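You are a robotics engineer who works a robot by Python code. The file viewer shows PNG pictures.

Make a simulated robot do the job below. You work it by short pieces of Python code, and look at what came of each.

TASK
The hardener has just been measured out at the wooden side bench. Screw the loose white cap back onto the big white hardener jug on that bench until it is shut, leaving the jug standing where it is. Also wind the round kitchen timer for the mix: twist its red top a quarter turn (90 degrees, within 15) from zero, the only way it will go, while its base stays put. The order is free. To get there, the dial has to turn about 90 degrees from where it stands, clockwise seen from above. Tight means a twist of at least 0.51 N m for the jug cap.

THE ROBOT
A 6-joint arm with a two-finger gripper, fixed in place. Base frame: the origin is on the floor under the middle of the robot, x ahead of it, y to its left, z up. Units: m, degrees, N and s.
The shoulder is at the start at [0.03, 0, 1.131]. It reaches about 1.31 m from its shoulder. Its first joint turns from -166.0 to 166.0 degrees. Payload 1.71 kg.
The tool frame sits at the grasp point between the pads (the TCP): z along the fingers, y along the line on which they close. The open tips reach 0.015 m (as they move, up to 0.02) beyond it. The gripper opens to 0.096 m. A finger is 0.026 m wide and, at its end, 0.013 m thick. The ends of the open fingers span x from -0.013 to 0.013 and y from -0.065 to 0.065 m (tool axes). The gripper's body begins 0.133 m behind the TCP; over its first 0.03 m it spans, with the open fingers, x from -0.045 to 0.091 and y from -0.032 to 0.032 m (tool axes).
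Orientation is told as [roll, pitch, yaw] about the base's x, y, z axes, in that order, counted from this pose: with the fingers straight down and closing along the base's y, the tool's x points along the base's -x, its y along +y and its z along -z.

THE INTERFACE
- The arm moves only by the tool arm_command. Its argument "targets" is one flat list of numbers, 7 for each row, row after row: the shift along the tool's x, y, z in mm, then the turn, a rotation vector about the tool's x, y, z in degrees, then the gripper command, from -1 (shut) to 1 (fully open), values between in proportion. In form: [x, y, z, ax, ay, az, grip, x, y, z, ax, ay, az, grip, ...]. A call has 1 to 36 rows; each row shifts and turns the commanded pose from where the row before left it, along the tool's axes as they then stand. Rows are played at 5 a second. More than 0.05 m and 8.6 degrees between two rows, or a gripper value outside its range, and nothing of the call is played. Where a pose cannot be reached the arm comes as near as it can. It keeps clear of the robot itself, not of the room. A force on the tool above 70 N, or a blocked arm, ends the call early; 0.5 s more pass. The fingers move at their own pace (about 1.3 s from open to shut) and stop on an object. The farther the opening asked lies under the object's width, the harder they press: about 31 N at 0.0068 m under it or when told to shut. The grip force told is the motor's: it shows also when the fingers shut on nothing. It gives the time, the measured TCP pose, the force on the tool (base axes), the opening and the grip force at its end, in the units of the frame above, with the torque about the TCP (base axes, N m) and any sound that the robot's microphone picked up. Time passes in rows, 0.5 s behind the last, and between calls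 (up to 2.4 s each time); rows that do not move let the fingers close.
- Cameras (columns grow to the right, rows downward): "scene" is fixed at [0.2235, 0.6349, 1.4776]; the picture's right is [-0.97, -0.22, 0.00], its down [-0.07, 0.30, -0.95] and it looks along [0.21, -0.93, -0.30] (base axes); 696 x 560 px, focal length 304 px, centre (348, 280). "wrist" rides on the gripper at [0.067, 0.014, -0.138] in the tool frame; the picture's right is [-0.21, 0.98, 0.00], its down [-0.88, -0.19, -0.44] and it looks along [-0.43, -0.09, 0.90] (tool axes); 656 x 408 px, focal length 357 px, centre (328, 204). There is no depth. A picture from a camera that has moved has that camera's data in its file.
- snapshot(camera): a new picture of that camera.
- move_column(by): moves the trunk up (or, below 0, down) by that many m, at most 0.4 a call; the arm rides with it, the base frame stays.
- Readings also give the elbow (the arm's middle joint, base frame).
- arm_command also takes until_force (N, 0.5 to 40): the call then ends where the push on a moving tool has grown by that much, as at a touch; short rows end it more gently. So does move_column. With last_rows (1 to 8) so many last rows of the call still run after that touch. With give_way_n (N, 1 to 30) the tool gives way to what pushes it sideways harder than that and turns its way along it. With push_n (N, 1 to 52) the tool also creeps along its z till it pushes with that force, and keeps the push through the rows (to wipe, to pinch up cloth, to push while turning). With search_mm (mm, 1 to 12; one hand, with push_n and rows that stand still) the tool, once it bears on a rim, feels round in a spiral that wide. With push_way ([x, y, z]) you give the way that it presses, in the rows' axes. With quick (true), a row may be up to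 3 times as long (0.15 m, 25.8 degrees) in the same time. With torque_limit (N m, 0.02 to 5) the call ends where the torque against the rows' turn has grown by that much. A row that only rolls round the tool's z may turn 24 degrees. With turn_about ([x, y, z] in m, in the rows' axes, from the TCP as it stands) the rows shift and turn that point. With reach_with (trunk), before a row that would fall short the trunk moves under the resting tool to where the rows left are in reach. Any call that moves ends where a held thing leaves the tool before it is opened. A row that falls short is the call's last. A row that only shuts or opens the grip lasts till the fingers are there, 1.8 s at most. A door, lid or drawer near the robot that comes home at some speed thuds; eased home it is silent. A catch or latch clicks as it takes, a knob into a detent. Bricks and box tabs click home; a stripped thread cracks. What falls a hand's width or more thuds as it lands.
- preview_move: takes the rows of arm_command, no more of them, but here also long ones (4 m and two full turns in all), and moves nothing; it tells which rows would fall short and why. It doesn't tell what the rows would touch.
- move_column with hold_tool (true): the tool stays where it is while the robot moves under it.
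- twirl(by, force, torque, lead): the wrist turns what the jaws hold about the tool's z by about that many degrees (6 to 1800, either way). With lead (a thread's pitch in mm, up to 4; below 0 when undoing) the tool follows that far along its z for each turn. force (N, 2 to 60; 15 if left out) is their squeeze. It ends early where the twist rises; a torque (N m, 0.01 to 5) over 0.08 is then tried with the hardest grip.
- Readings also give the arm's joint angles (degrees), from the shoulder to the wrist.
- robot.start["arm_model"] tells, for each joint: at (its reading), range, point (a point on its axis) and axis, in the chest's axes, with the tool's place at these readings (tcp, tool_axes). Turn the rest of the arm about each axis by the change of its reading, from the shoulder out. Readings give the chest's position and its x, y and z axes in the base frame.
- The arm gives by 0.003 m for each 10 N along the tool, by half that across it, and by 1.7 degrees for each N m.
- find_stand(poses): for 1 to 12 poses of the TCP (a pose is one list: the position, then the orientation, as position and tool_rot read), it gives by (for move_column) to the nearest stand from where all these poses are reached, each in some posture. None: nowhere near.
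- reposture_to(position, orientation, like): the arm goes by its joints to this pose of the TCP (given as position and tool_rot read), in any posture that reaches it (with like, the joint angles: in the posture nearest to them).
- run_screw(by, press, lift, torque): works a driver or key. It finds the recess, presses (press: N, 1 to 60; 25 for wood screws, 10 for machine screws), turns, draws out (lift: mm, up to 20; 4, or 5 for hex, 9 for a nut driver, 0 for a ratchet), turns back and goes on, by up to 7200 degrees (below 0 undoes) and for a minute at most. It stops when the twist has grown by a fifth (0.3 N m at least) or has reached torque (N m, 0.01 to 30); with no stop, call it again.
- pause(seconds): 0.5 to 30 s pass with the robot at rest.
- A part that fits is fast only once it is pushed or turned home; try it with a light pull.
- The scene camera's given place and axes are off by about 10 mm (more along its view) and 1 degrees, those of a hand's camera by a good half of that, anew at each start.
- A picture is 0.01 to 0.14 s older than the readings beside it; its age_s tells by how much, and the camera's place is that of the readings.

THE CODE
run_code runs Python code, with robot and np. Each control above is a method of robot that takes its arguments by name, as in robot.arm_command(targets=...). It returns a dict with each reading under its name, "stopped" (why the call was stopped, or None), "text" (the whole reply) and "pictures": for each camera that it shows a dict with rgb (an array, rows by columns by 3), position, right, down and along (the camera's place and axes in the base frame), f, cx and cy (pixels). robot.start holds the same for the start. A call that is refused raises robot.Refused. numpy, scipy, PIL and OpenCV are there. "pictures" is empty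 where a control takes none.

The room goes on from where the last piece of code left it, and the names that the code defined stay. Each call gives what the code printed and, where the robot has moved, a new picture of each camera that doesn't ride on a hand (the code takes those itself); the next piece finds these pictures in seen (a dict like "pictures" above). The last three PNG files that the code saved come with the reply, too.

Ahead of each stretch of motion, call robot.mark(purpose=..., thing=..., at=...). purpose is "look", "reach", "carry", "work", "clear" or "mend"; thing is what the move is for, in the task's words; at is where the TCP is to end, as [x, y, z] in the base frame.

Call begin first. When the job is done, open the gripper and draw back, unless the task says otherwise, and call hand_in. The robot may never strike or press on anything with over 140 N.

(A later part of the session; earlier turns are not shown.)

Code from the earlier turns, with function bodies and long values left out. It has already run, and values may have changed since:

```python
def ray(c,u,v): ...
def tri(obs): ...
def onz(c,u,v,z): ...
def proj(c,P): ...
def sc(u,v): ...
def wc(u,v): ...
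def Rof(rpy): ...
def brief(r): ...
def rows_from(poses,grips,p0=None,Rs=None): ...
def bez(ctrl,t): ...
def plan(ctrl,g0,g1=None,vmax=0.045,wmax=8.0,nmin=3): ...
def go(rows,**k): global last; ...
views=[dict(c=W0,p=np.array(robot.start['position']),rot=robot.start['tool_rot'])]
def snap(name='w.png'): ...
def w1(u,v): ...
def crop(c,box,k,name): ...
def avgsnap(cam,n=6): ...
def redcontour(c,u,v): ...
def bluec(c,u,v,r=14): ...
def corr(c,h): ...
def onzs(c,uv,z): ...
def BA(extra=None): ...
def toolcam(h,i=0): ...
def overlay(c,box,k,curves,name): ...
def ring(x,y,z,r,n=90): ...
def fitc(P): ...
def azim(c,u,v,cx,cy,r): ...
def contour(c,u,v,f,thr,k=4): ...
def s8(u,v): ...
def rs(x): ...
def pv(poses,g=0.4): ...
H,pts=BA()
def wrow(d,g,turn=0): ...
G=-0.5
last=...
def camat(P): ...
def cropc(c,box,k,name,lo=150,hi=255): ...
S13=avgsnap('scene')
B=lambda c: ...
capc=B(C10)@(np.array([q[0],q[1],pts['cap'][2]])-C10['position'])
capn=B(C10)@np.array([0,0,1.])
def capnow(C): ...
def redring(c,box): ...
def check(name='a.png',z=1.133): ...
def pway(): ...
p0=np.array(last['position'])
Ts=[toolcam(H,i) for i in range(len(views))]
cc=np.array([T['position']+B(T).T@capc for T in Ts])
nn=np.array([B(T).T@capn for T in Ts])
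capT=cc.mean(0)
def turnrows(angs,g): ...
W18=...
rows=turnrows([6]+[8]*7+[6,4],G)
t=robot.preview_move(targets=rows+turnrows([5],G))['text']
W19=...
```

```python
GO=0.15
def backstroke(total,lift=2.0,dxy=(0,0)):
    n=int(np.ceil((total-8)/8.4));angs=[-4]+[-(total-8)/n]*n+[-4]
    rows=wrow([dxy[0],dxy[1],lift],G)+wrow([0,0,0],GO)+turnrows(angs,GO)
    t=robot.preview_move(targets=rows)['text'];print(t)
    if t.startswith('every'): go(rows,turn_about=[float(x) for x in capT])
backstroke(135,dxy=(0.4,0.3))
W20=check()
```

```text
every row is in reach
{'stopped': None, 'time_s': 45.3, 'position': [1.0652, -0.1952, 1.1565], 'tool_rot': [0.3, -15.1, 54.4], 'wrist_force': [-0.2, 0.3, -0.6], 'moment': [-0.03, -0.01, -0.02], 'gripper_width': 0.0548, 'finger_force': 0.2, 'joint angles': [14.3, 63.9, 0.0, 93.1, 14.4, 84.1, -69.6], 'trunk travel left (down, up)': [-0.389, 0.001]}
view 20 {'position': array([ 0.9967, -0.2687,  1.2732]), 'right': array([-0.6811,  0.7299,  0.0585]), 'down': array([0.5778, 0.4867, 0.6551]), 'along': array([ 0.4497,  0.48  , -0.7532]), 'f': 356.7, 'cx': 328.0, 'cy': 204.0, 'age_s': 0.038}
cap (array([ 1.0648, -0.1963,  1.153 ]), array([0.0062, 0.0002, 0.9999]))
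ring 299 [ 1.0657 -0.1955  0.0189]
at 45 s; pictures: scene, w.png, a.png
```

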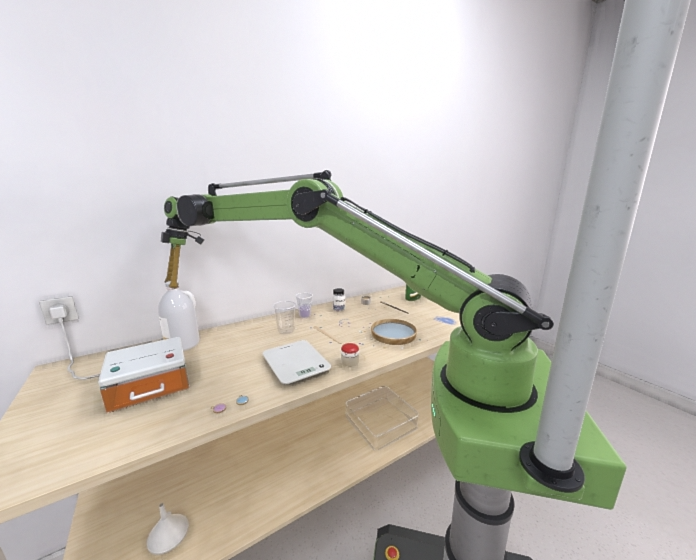

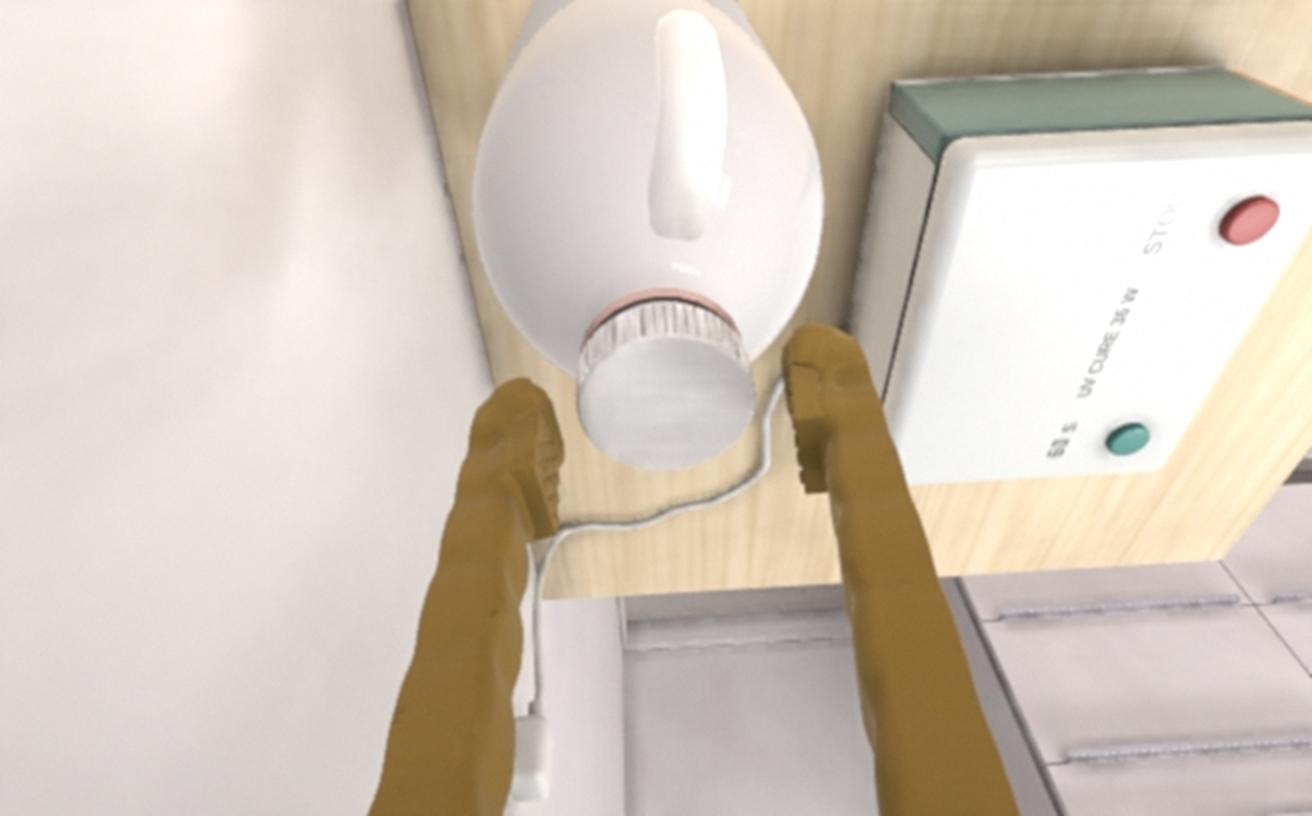

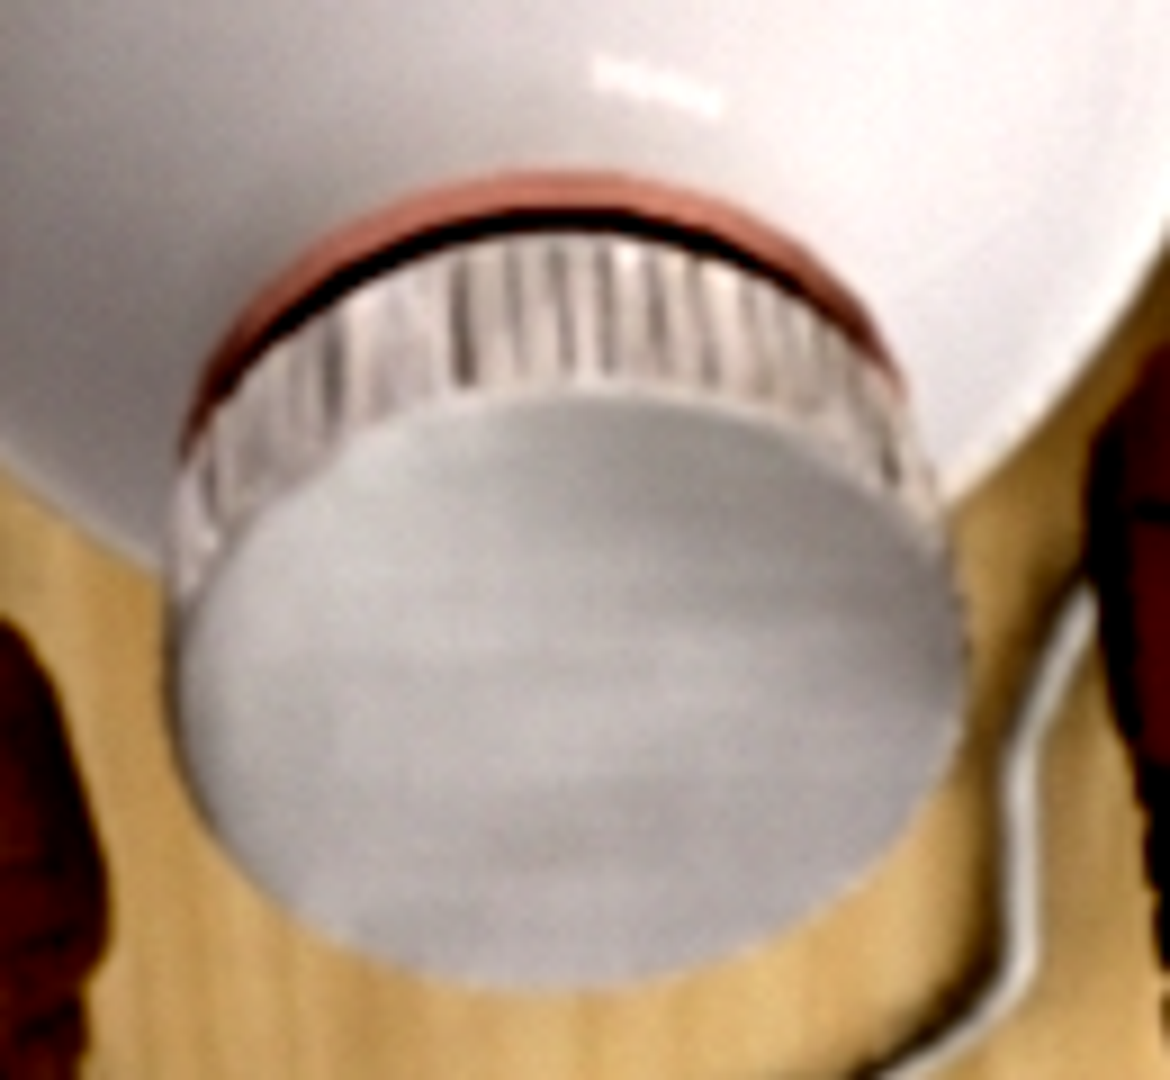

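```python
go(wrow([0.3,0,0],G))
rows=turnrows([3,6]+[8]*11+[7,7,6,6,6,5],G)
t=robot.preview_move(targets=rows)['text'];print(t)
if t.startswith('every') and last['gripper_width']<0.044:
    go(rows,push_n=13,push_way=pway(),turn_about=[float(x) for x in capT],torque_limit=0.25);print(last['text'])
    W21=check()
```

```text
{'stopped': None, 'time_s': 46.2, 'position': [1.0671, -0.1955, 1.1563], 'tool_rot': [0.0, -15.3, 54.6], 'wrist_force': [-2.1, -1.9, -0.2], 'moment': [0.02, -0.01, -0.03], 'gripper_width': 0.0402, 'finger_force': 30.8, 'joint angles': [14.3, 63.7, 0.0, 93.3, 14.5, 83.7, -69.7], 'trunk travel left (down, up)': [-0.389, 0.001]}
every row is in reach
{'stopped': None, 'time_s': 50.4, 'position': [1.0662, -0.1979, 1.1546], 'tool_rot': [-0.1, -15.3, -79.5], 'wrist_force': [1.5, -0.7, 12.2], 'moment': [0.01, -0.17, 0.02], 'gripper_width': 0.0402, 'finger_force': 30.6, 'joint angles': [7.5, 64.6, 0.0, 92.6, -14.5, 84.4, 72.8], 'trunk travel left (down, up)': [-0.389, 0.001]}
time_s: 50.4
position: [1.0662, -0.1979, 1.1546]
tool_rot: [-0.1, -15.3, -79.5]
wrist_force: [1.5, -0.7, 12.2]
moment: [0.01, -0.17, 0.02]
gripper_width: 0.0402
finger_force: 30.6
joint angles: [7.5, 64.6, 0.0, 92.6, -14.5, 84.4, 72.8]
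elbow: [0.4773, -0.0602, 1.4366]
joints allow a turn about the tool's z of: [100.0, -240.0]
trunk travel left (down, up): [-0.389, 0.001]
chest position: [0.0182, 0.0011, 1.2228]
chest axes: [[0.9999, 0.0, -0.0154], [0.0, 1.0, -0.0001], [0.0154, 0.0001, 0.9999]]
view 21 {'position': array([ 1.0617, -0.0949,  1.2697]), 'right': array([ 0.9983, -0.0167,  0.0557]), 'down': array([-0.0494, -0.7488,  0.6609]), 'along': array([ 0.0306, -0.6625, -0.7484]), 'f': 356.7, 'cx': 328.0, 'cy': 204.0, 'age_s': 0.021}
cap (array([ 1.0661, -0.1951,  1.1502]), array([-0.0012,  0.0029,  1.    ]))
ring 244 [ 1.0659 -0.1948  0.0193]
at 50 s; pictures: scene, w.png, a.png
```

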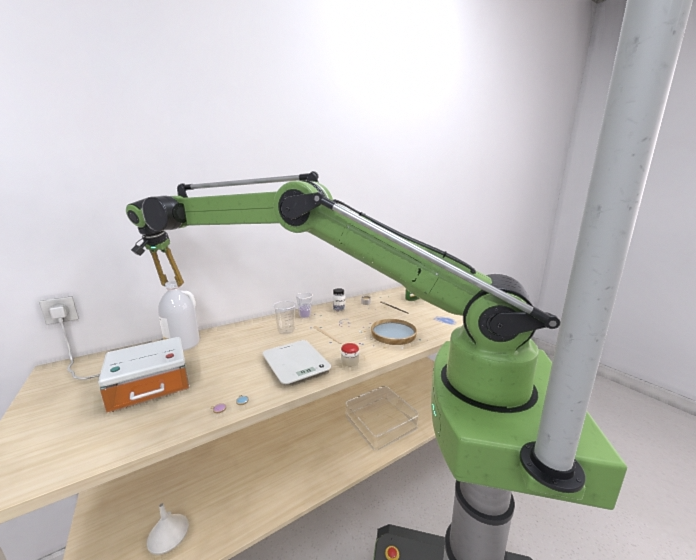

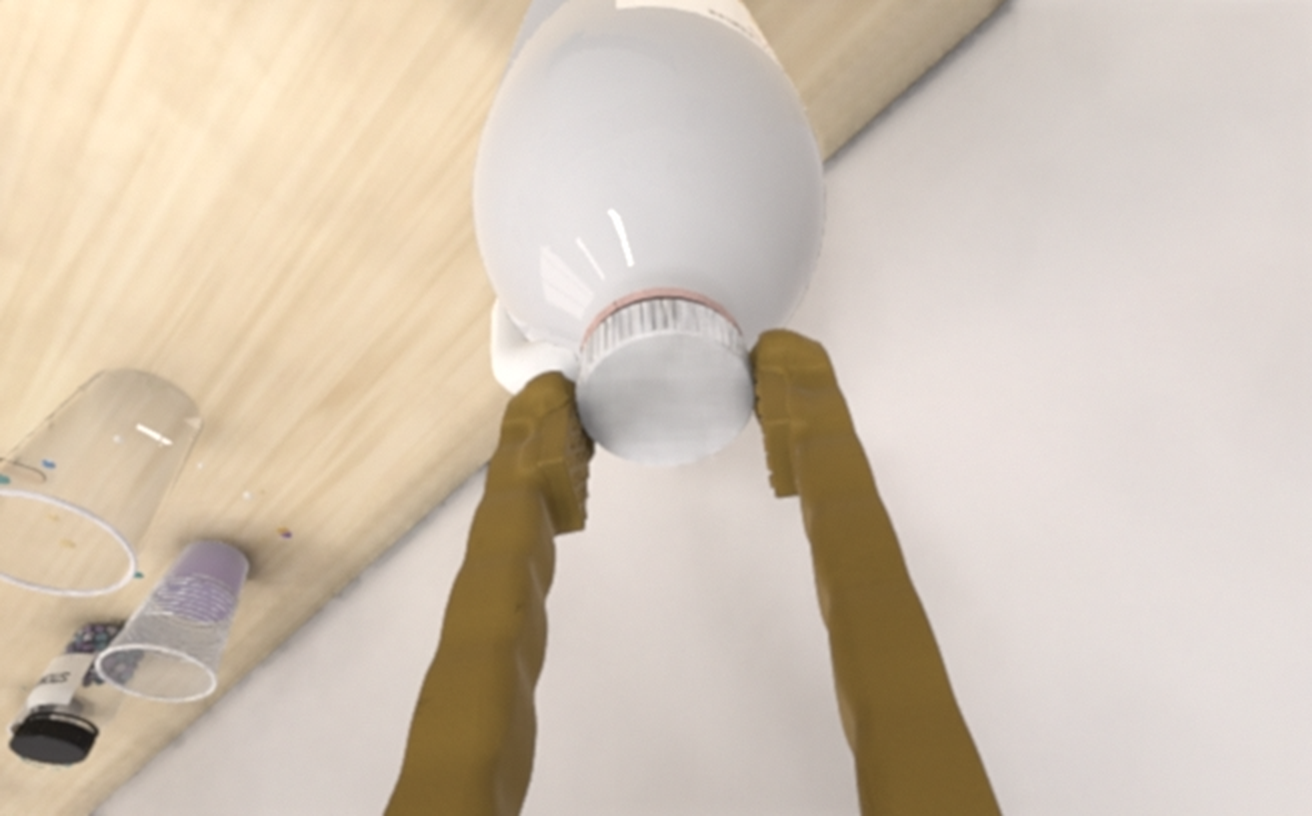

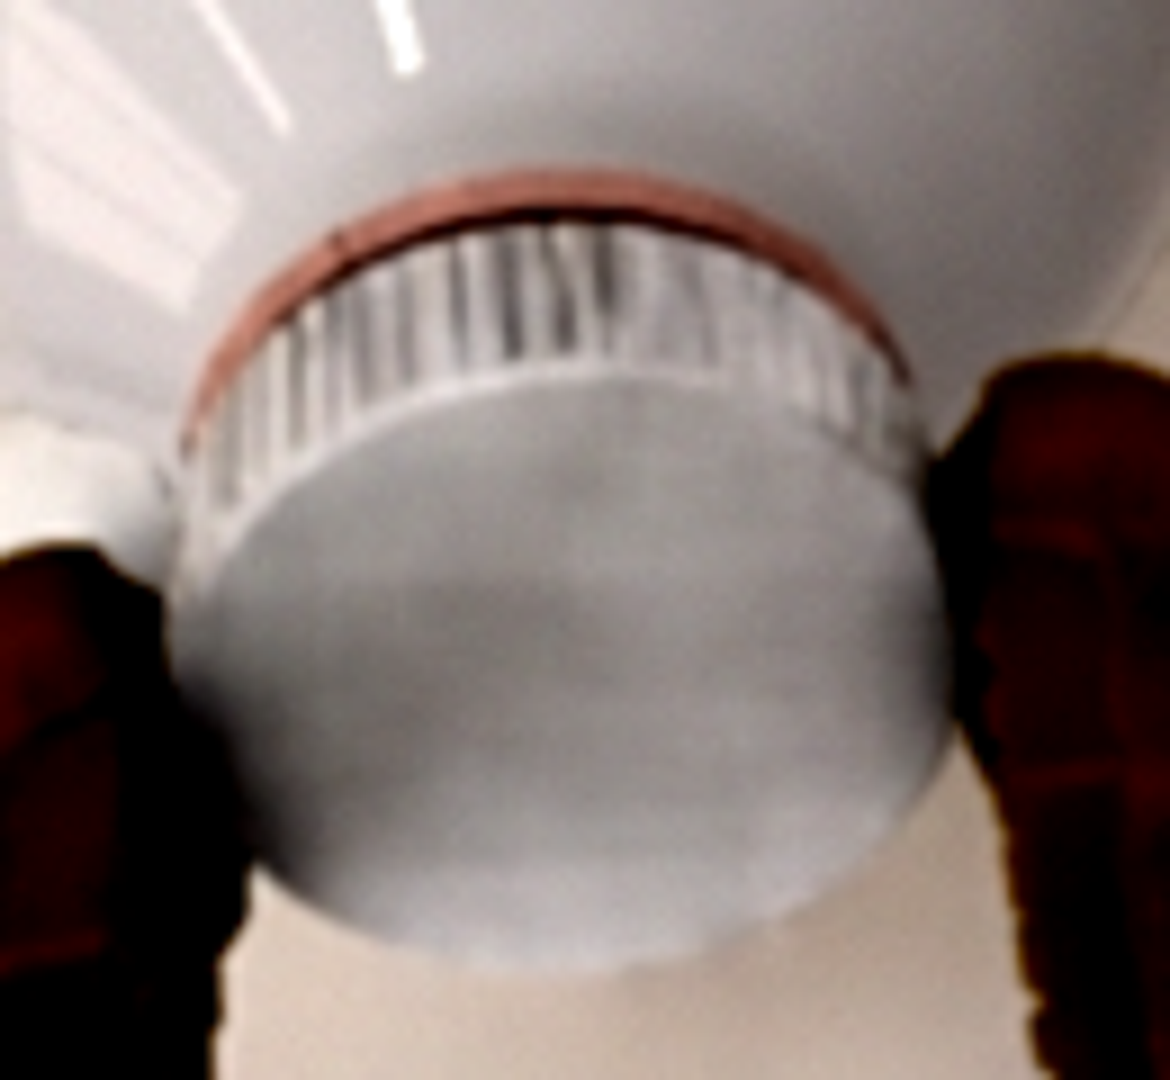

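```python
backstroke(134,lift=3.5,dxy=(0,0.2))
W22=check('a0.png')
if last['stopped'] is None and abs(last['tool_rot'][2]-54.5)<3:
    go(wrow([0,0,0],G))
    rows=turnrows([2,4]+[6]*20+[5,3],G)
    t=robot.preview_move(targets=rows)['text'];print(t)
    if t.startswith('every') and last['gripper_width']<0.044 and np.linalg.norm(last['wrist_force'][:2])<6:
        go(rows,push_n=16,push_way=pway(),turn_about=[float(x) for x in capT],torque_limit=0.25);print(last['text'])
        W23=check()
```

```text
every row is in reach
{'stopped': None, 'time_s': 54.9, 'position': [1.0671, -0.1942, 1.154], 'tool_rot': [-0.2, -14.8, 54.4], 'wrist_force': [-0.7, -0.3, 0.5], 'moment': [0.01, 0.02, 0.02], 'gripper_width': 0.055, 'finger_force': 0.0, 'joint angles': [14.2, 63.5, 0.0, 93.9, 14.1, 83.6, -69.5], 'trunk travel left (down, up)': [-0.389, 0.001]}
view 22 {'position': array([ 0.996 , -0.2655,  1.2693]), 'right': array([-0.6785,  0.7331,  0.0482]), 'down': array([0.5749, 0.4888, 0.6561]), 'along': array([ 0.4574,  0.4728, -0.7531]), 'f': 356.7, 'cx': 328.0, 'cy': 204.0, 'age_s': 0.02}
cap (array([ 1.0653, -0.1942,  1.1491]), array([-0.0014,  0.0072,  0.9999]))
ring 270 [ 1.0656 -0.1952  0.019 ]
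{'stopped': None, 'time_s': 55.9, 'position': [1.0667, -0.1953, 1.1527], 'tool_rot': [-0.2, -14.8, 54.4], 'wrist_force': [2.1, 0.2, 0.4], 'moment': [-0.01, -0.05, 0.0], 'gripper_width': 0.0398, 'finger_force': 30.6, 'joint angles': [14.2, 63.7, 0.0, 93.6, 14.1, 83.6, -69.5], 'trunk travel left (down, up)': [-0.389, 0.001]}
every row is in reach
{'stopped': 'stopped in row 16: the torque grew by the amount asked; the commanded pose is now the measured one', 'time_s': 59.5, 'position': [1.0663, -0.1971, 1.1523], 'tool_rot': [0.0, -14.9, -24.0], 'wrist_force': [-0.2, 0.2, 5.4], 'moment': [-0.01, 0.0, -0.09], 'gripper_width': 0.0398, 'finger_force': 30.9, 'joint angles': [10.1, 56.6, 0.0, 100.6, -3.6, 74.7, 14.6], 'trunk travel left (down, up)': [-0.389, 0.001]}
time_s: 59.5
position: [1.0663, -0.1971, 1.1523]
tool_rot: [0.0, -14.9, -24.0]
wrist_force: [-0.2, 0.2, 5.4]
moment: [-0.01, 0.0, -0.09]
gripper_width: 0.0398
finger_force: 30.9
joint angles: [10.1, 56.6, 0.0, 100.6, -3.6, 74.7, 14.6]
elbow: [0.4384, -0.073, 1.4949]
joints allow a turn about the tool's z of: [150.0, -180.0]
trunk travel left (down, up): [-0.389, 0.001]
chest position: [0.0195, -0.0002, 1.2211]
chest axes: [[0.9999, 0.0, -0.0156], [0.0, 1.0, -0.0002], [0.0156, 0.0002, 0.9999]]
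stopped in row 16: the torque grew by the amount asked; the commanded pose is now the measured one
view 23 {'position': array([ 0.9805, -0.1411,  1.2688]), 'right': array([0.5818, 0.8117, 0.0516]), 'down': array([ 0.5932, -0.4668,  0.656 ]), 'along': array([ 0.5566, -0.351 , -0.753 ]), 'f': 356.7, 'cx': 328.0, 'cy': 204.0, 'age_s': 0.045}
cap (array([ 1.0645, -0.1943,  1.1486]), array([ 0.0048, -0.    ,  1.    ]))
ring 266 [ 1.0637 -0.1941  0.0195]
at 60 s; pictures: scene, a0.png, w.png, a.png
```

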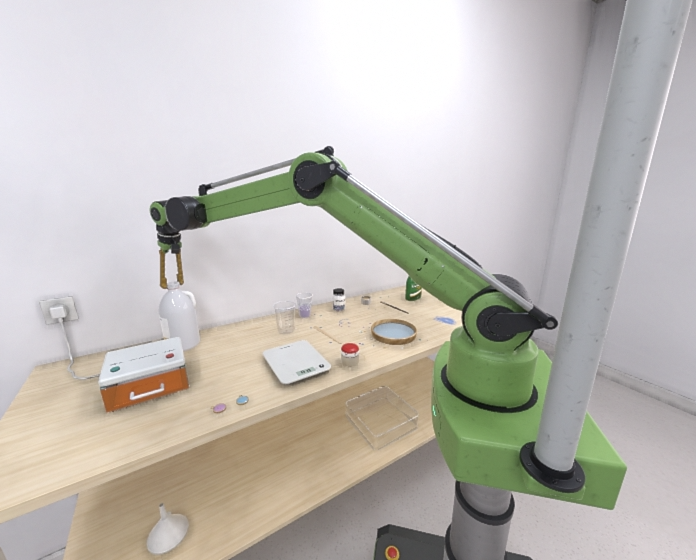

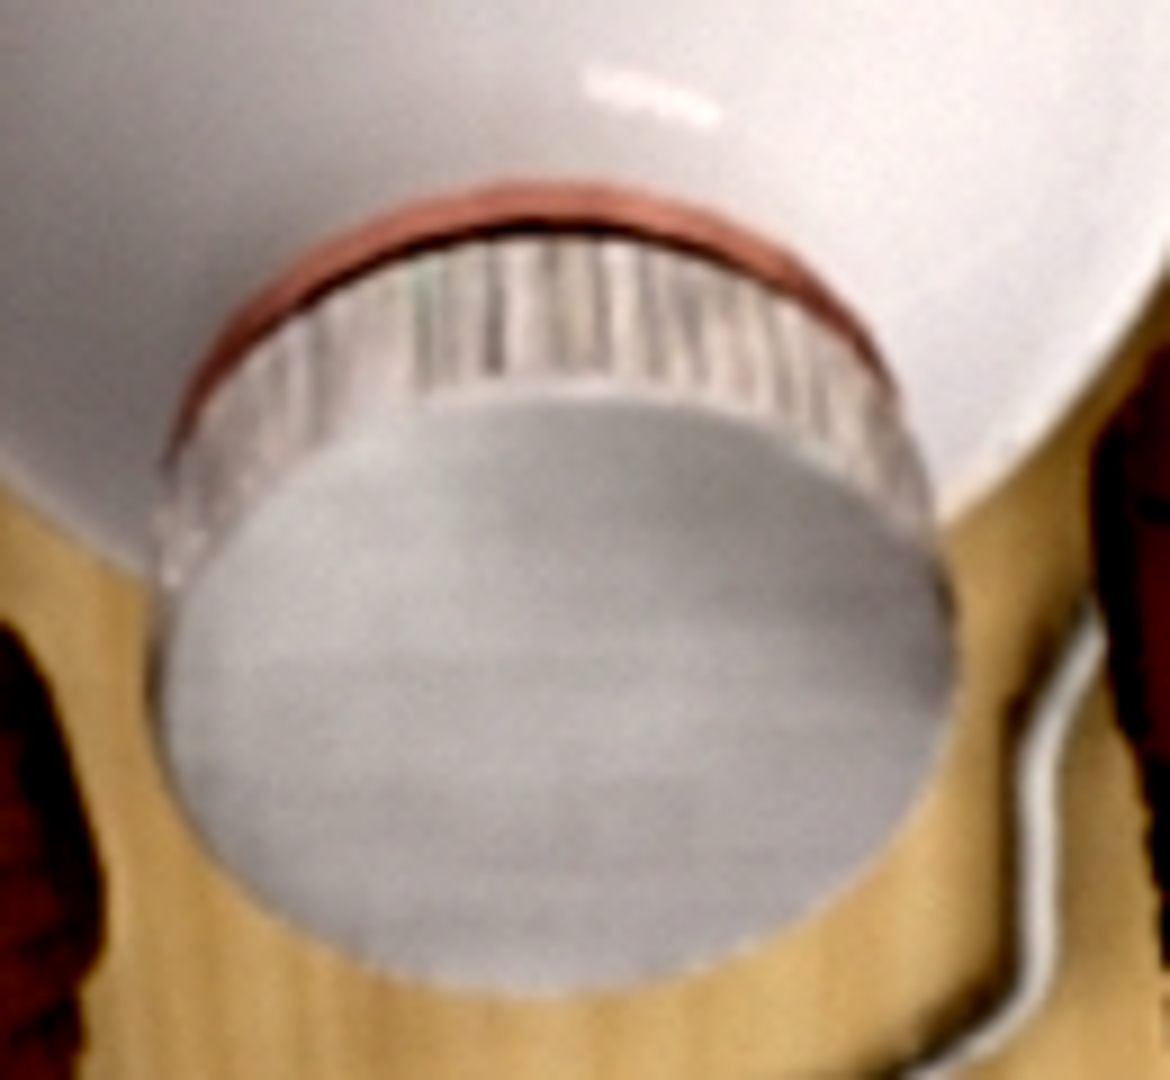

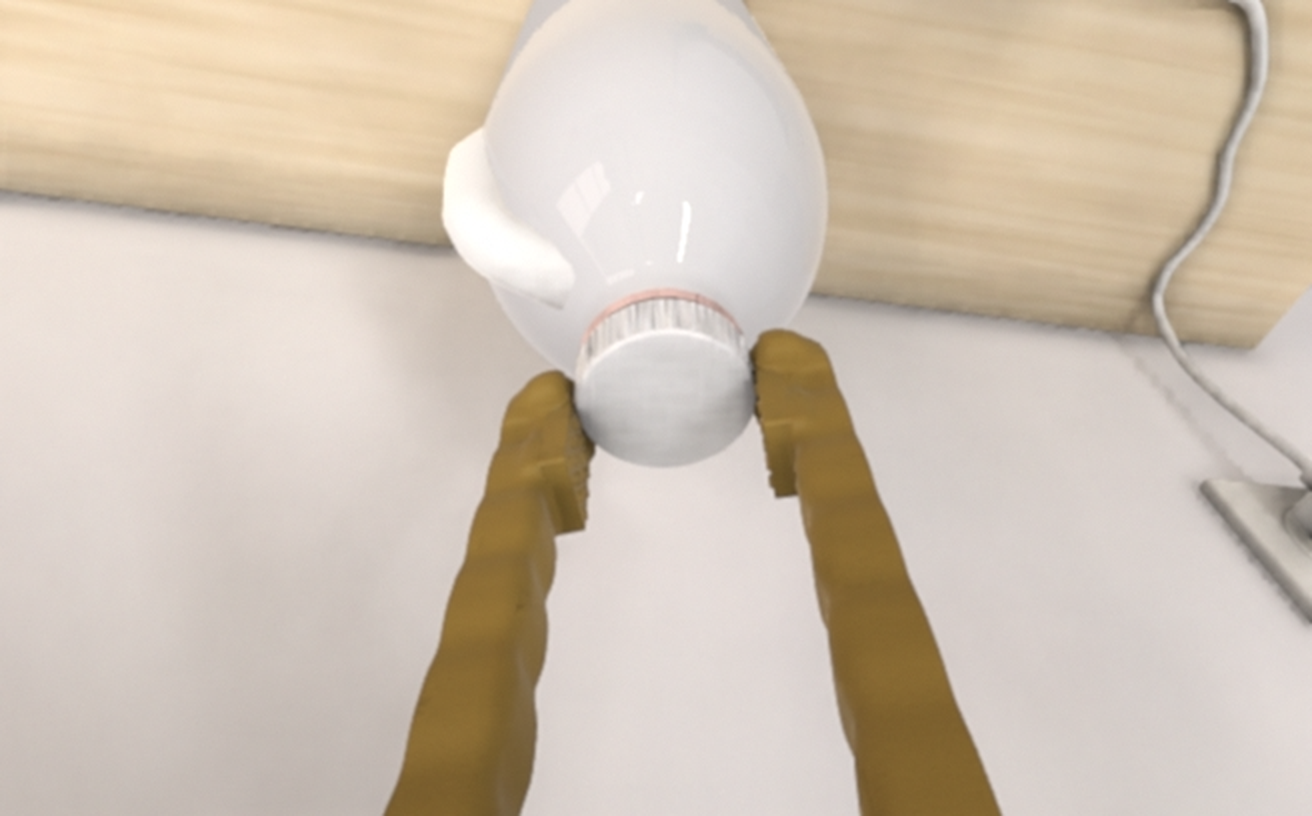

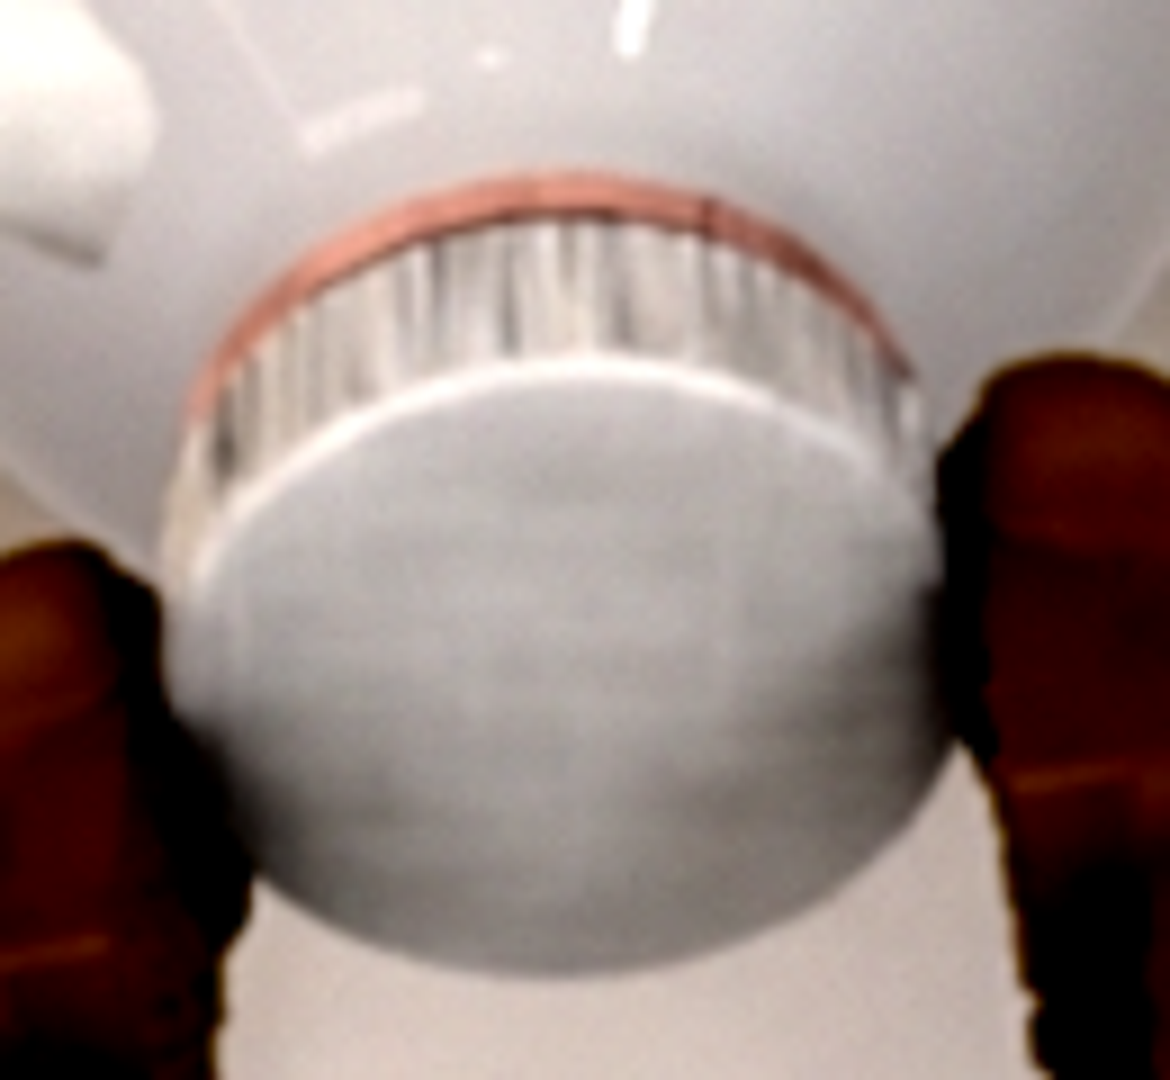

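```python
rows=turnrows([0,0]+[2]*11,G)
go(rows,push_n=18,push_way=pway(),turn_about=[float(x) for x in capT],torque_limit=0.72);print(last['text'])
W24=check()
S24=avgsnap('scene')
a=np.hstack([S13['rgb'][270:360,140:220],S24['rgb'][270:360,140:220]]);crop(dict(rgb=a),(0,0,160,90),9,'b.png')
```

```text
{'stopped': None, 'time_s': 64.0, 'position': [1.0636, -0.1963, 1.1533], 'tool_rot': [-0.1, -15.0, -45.0], 'wrist_force': [-1.0, -0.9, 19.0], 'moment': [-0.07, 0.15, 0.33], 'gripper_width': 0.0398, 'finger_force': 30.4, 'joint angles': [8.9, 58.2, 0.0, 99.3, -8.9, 77.2, 37.1], 'trunk travel left (down, up)': [-0.389, 0.001]}
time_s: 64.0
position: [1.0636, -0.1963, 1.1533]
tool_rot: [-0.1, -15.0, -45.0]
wrist_force: [-1.0, -0.9, 19.0]
moment: [-0.07, 0.15, 0.33]
gripper_width: 0.0398
finger_force: 30.4
joint angles: [8.9, 58.2, 0.0, 99.3, -8.9, 77.2, 37.1]
elbow: [0.4491, -0.0651, 1.4869]
joints allow a turn about the tool's z of: [130.0, -210.0]
trunk travel left (down, up): [-0.389, 0.001]
chest position: [0.0173, 0.0, 1.2209]
chest axes: [[0.9999, 0.0, -0.0146], [0.0, 1.0, -0.0002], [0.0146, 0.0002, 0.9999]]
view 24 {'position': array([ 1.0022, -0.1149,  1.2688]), 'right': array([0.8331, 0.5507, 0.0512]), 'down': array([ 0.3878, -0.6476,  0.6558]), 'along': array([ 0.3944, -0.5265, -0.7531]), 'f': 356.7, 'cx': 328.0, 'cy': 204.0, 'age_s': 0.027}
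cap (array([ 1.0616, -0.1946,  1.1486]), array([ 0.0049, -0.0016,  0.9999]))
ring 270 [ 1.0611 -0.1942  0.0196]
at 64 s; pictures: scene, w.png, a.png, b.png
```

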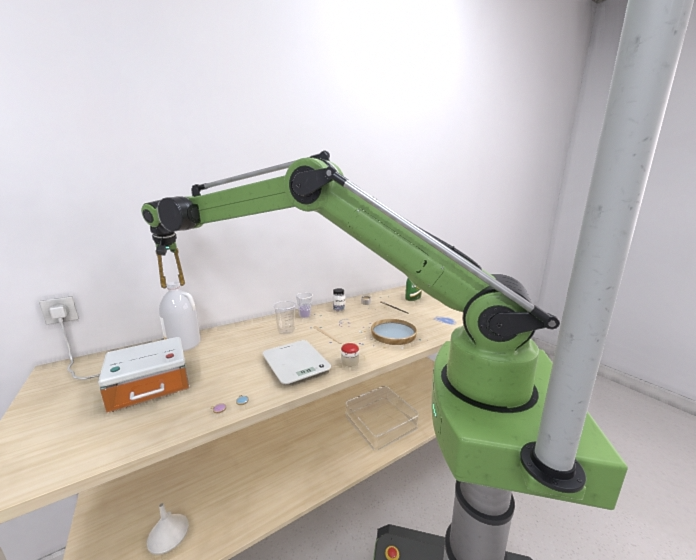

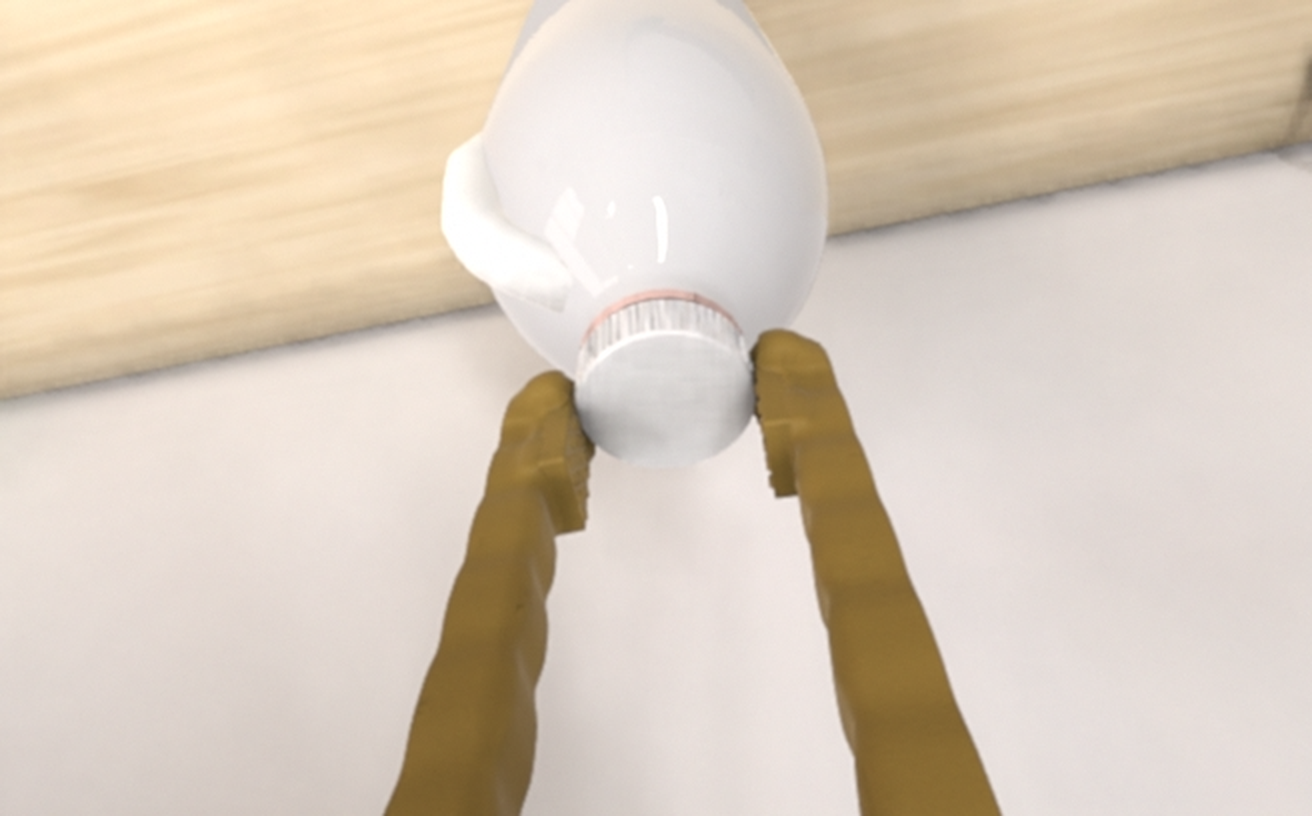

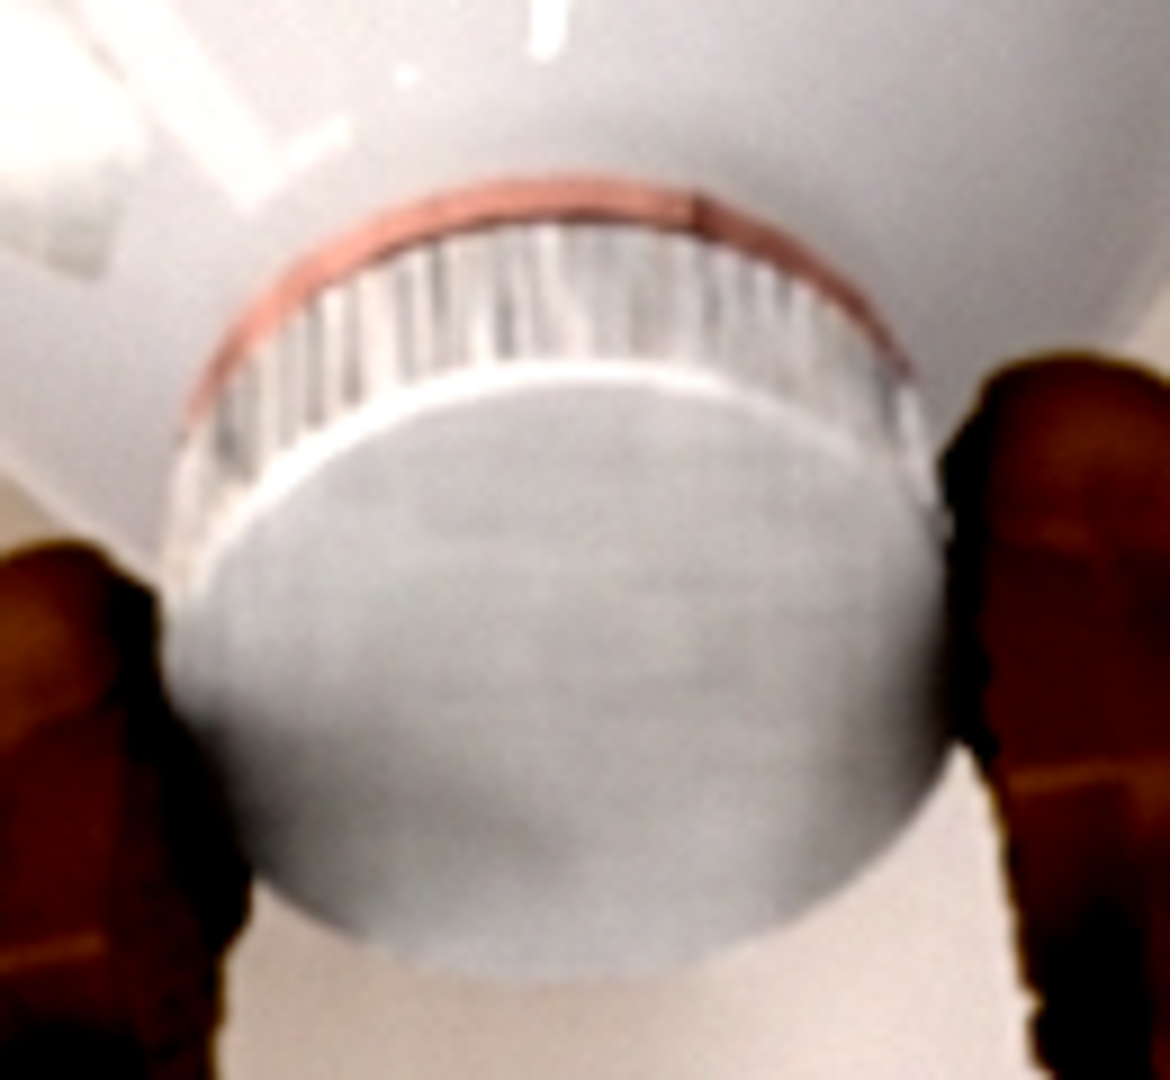

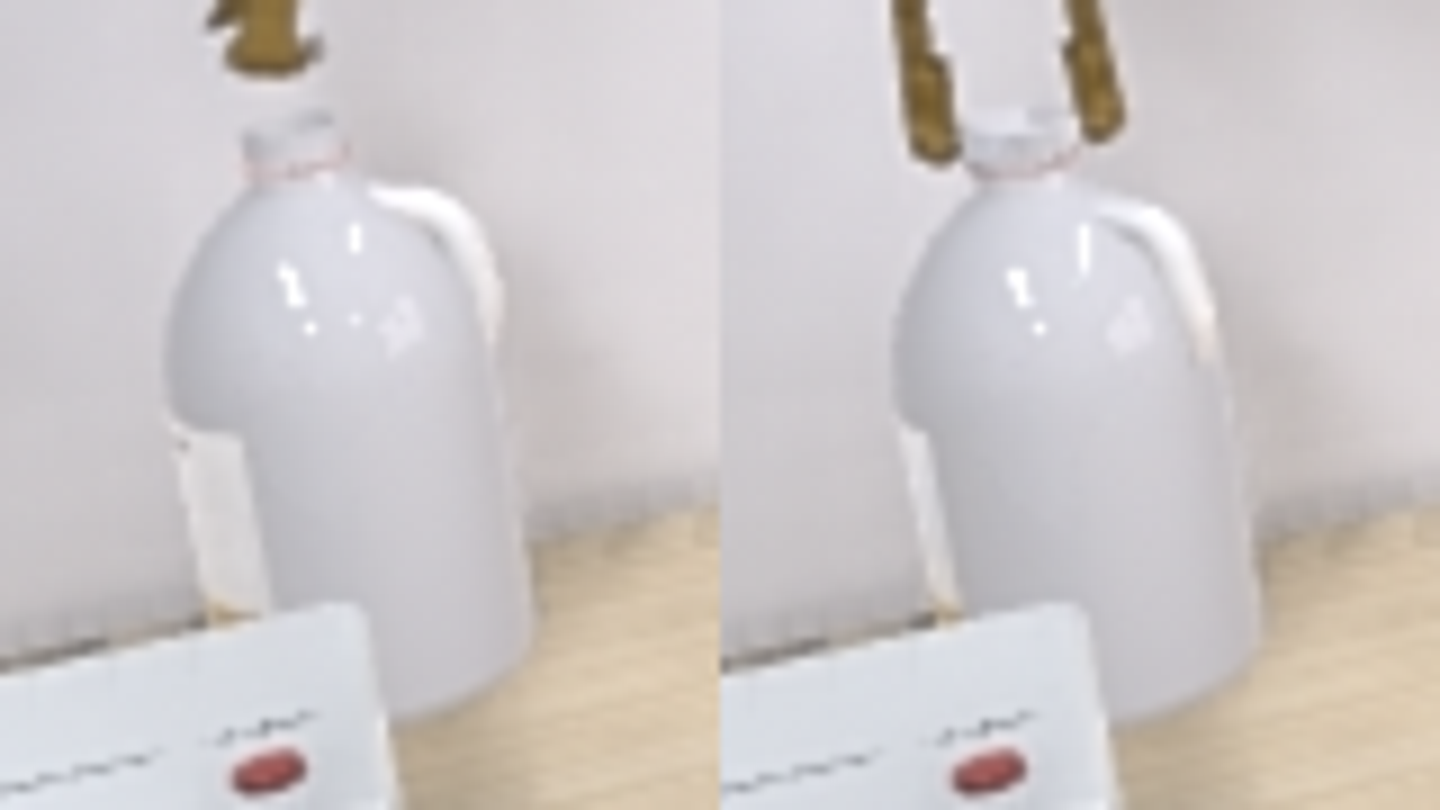

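```python
def jugaz(W,u,v):
    C=corr(W,H);q=fitc(onzs(C,redring(W,(280,115,380,170)),1.133)[0]);P=onz(C,270+u/9,125+v/9,1.133)
    return round(float(np.degrees(np.arctan2(P[1]-q[1],P[0]-q[0]))),1)
print([jugaz(*a) for a in ((W18,790,225),(W19,340,235),(W21,338,238),(W23,710,212),(W24,697,208))])
go([0,0,0,0,0,0,G]*6,push_n=36,push_way=pway());print(last['text'])
W25=check()
```

```text
[121.7, 123.2, 122.8, 120.9, 102.4]
{'stopped': None, 'time_s': 65.7, 'position': [1.0633, -0.1962, 1.1528], 'tool_rot': [0.2, -15.3, -45.7], 'wrist_force': [5.4, -1.1, 37.0], 'moment': [0.02, -0.14, 0.22], 'gripper_width': 0.0398, 'finger_force': 30.9, 'joint angles': [8.9, 58.1, 0.0, 99.5, -9.0, 76.9, 37.8], 'trunk travel left (down, up)': [-0.389, 0.001]}
time_s: 65.7
position: [1.0633, -0.1962, 1.1528]
tool_rot: [0.2, -15.3, -45.7]
wrist_force: [5.4, -1.1, 37.0]
mean force: [3.8, -0.81, 32.99]
moment: [0.02, -0.14, 0.22]
gripper_width: 0.0398
finger_force: 30.9
joint angles: [8.9, 58.1, 0.0, 99.5, -9.0, 76.9, 37.8]
elbow: [0.4482, -0.0658, 1.4857]
joints allow a turn about the tool's z of: [130.0, -210.0]
trunk travel left (down, up): [-0.389, 0.001]
chest position: [0.0165, -0.0002, 1.2219]
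chest axes: [[0.9999, 0.0, -0.0137], [0.0, 1.0, -0.0004], [0.0137, 0.0004, 0.9999]]
view 25 {'position': array([ 1.0012, -0.1154,  1.2668]), 'right': array([0.8377, 0.5431, 0.0572]), 'down': array([ 0.3773, -0.6513,  0.6584]), 'along': array([ 0.3948, -0.5299, -0.7505]), 'f': 356.7, 'cx': 328.0, 'cy': 204.0, 'age_s': 0.032}
cap (array([ 1.0607, -0.1956,  1.147 ]), array([-0.0021, -0.0019,  1.    ]))
ring 260 [ 1.0597 -0.1946  0.0193]
at 66 s; pictures: scene, w.png, a.png
```

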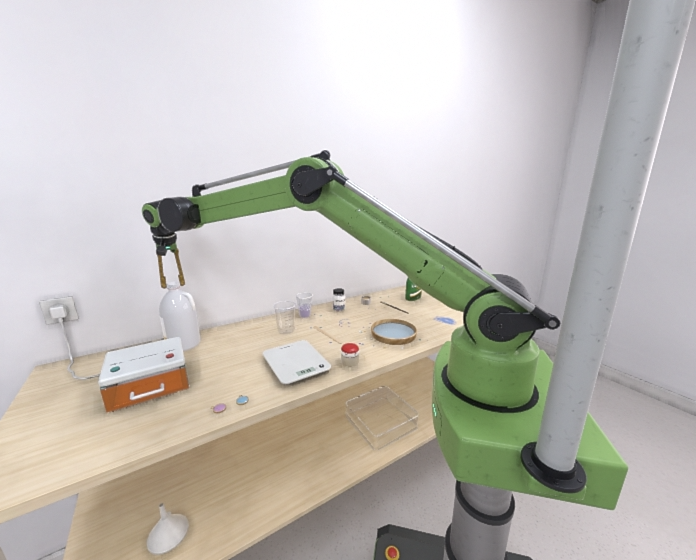

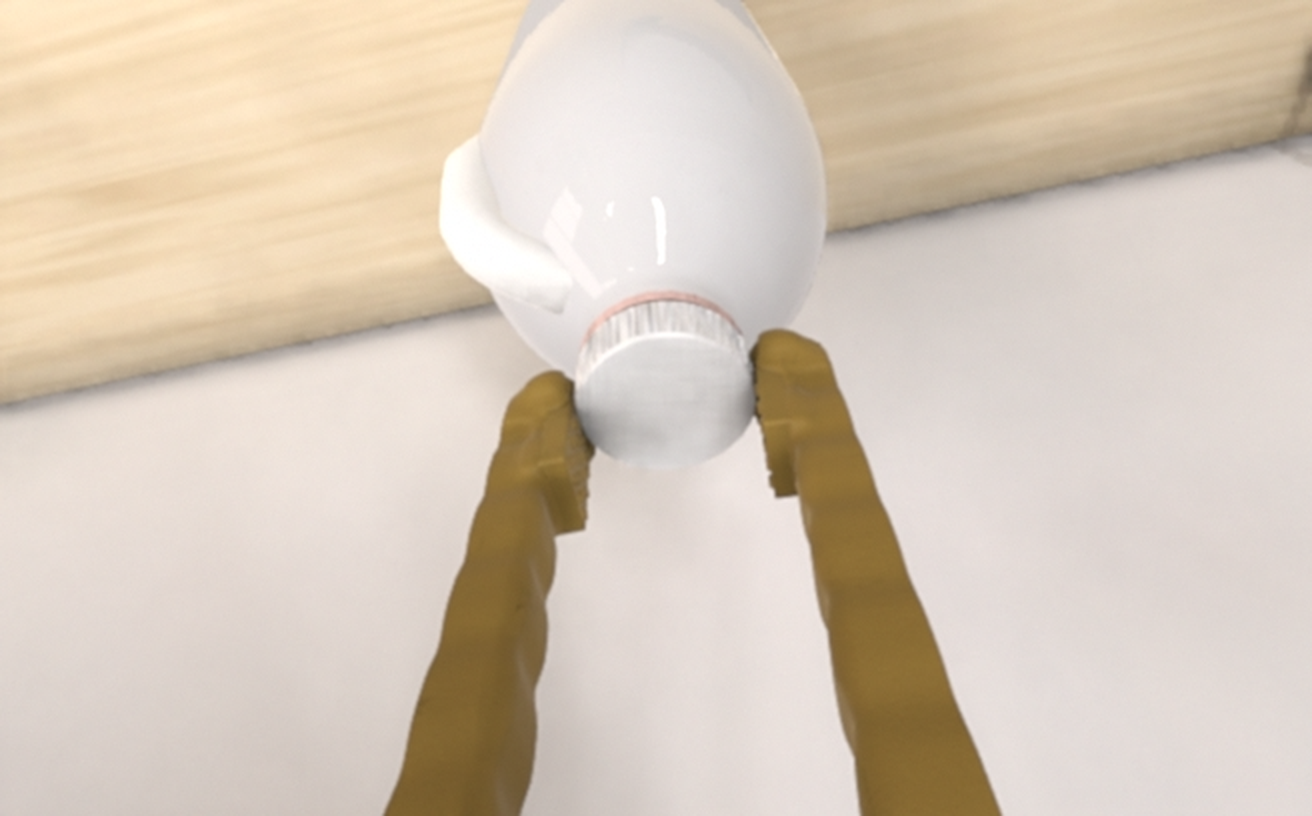

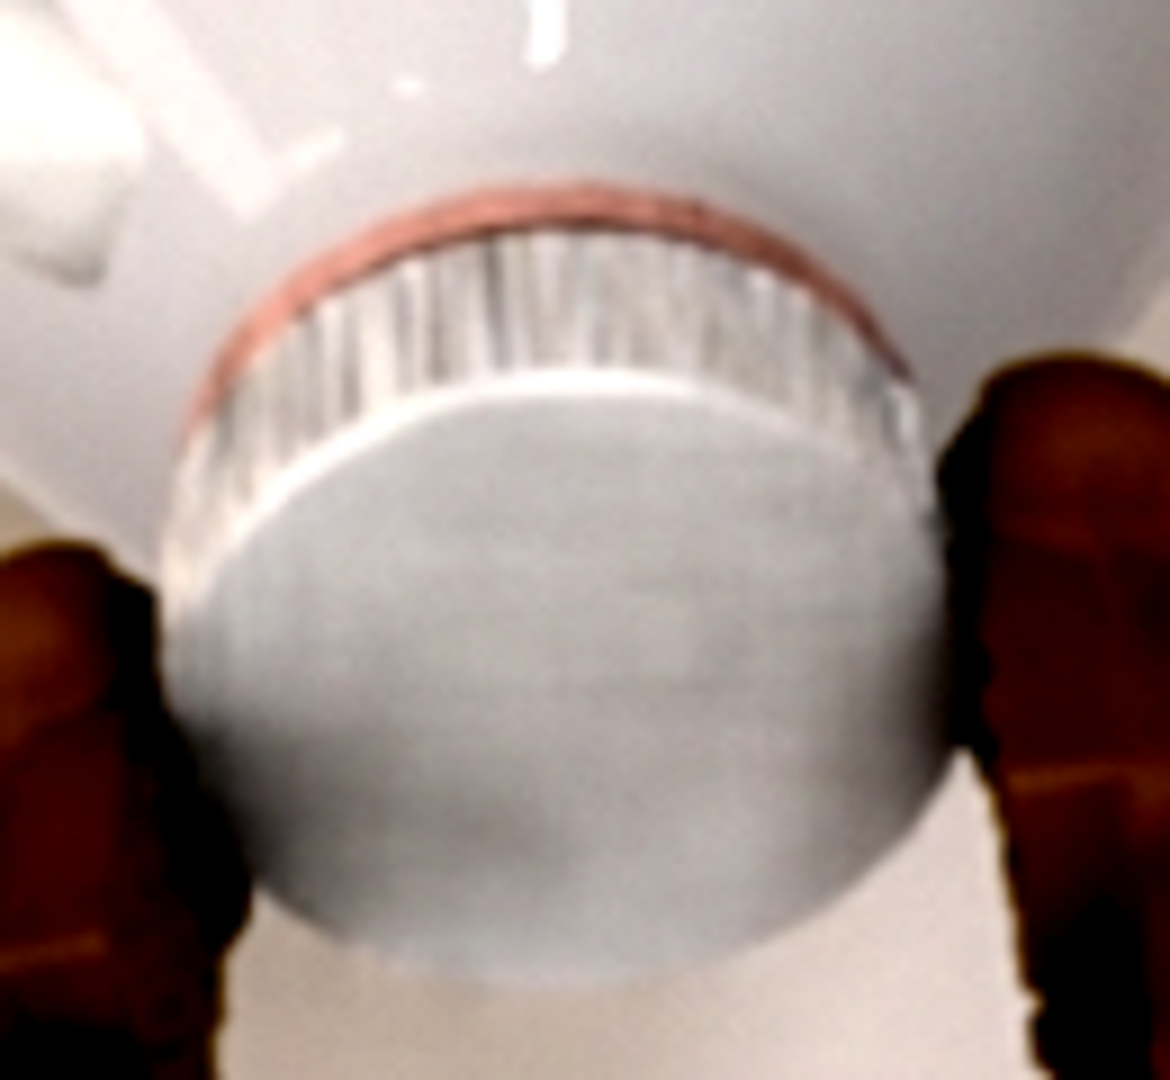

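```python
rows=wrow([0.7,-0.15,0],G)*2+turnrows([1.5]*6,G)
go(rows,push_n=42,push_way=pway(),turn_about=[float(x) for x in capT],torque_limit=0.62);print(last['text'])
W26=check()
```

```text
{'stopped': None, 'time_s': 68.0, 'position': [1.0636, -0.1972, 1.1479], 'tool_rot': [-0.3, -14.9, -53.7], 'wrist_force': [1.1, -1.3, 41.4], 'moment': [0.0, 0.11, 0.66], 'gripper_width': 0.0407, 'finger_force': 30.6, 'joint angles': [8.4, 59.8, 0.0, 98.4, -10.8, 78.9, 46.4], 'trunk travel left (down, up)': [-0.389, 0.001]}
time_s: 68.0
position: [1.0636, -0.1972, 1.1479]
tool_rot: [-0.3, -14.9, -53.7]
wrist_force: [1.1, -1.3, 41.4]
moment: [0.0, 0.11, 0.66]
gripper_width: 0.0407
finger_force: 30.6
joint angles: [8.4, 59.8, 0.0, 98.4, -10.8, 78.9, 46.4]
elbow: [0.4579, -0.0652, 1.4748]
joints allow a turn about the tool's z of: [120.0, -220.0]
trunk travel left (down, up): [-0.389, 0.001]
chest position: [0.016, -0.0001, 1.2219]
chest axes: [[0.9999, 0.0, -0.0133], [0.0, 1.0, -0.0004], [0.0133, 0.0004, 0.9999]]
view 26 {'position': array([ 1.0143, -0.1065,  1.2636]), 'right': array([0.9076, 0.4166, 0.0506]), 'down': array([ 0.2839, -0.6983,  0.657 ]), 'along': array([ 0.3091, -0.582 , -0.7522]), 'f': 356.7, 'cx': 328.0, 'cy': 204.0, 'age_s': 0.023}
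cap (array([ 1.0608, -0.1946,  1.1435]), array([ 0.0045, -0.0007,  1.    ]))
ring 250 [ 1.0595 -0.1931  0.0189]
at 68 s; pictures: scene, w.png, a.png
```

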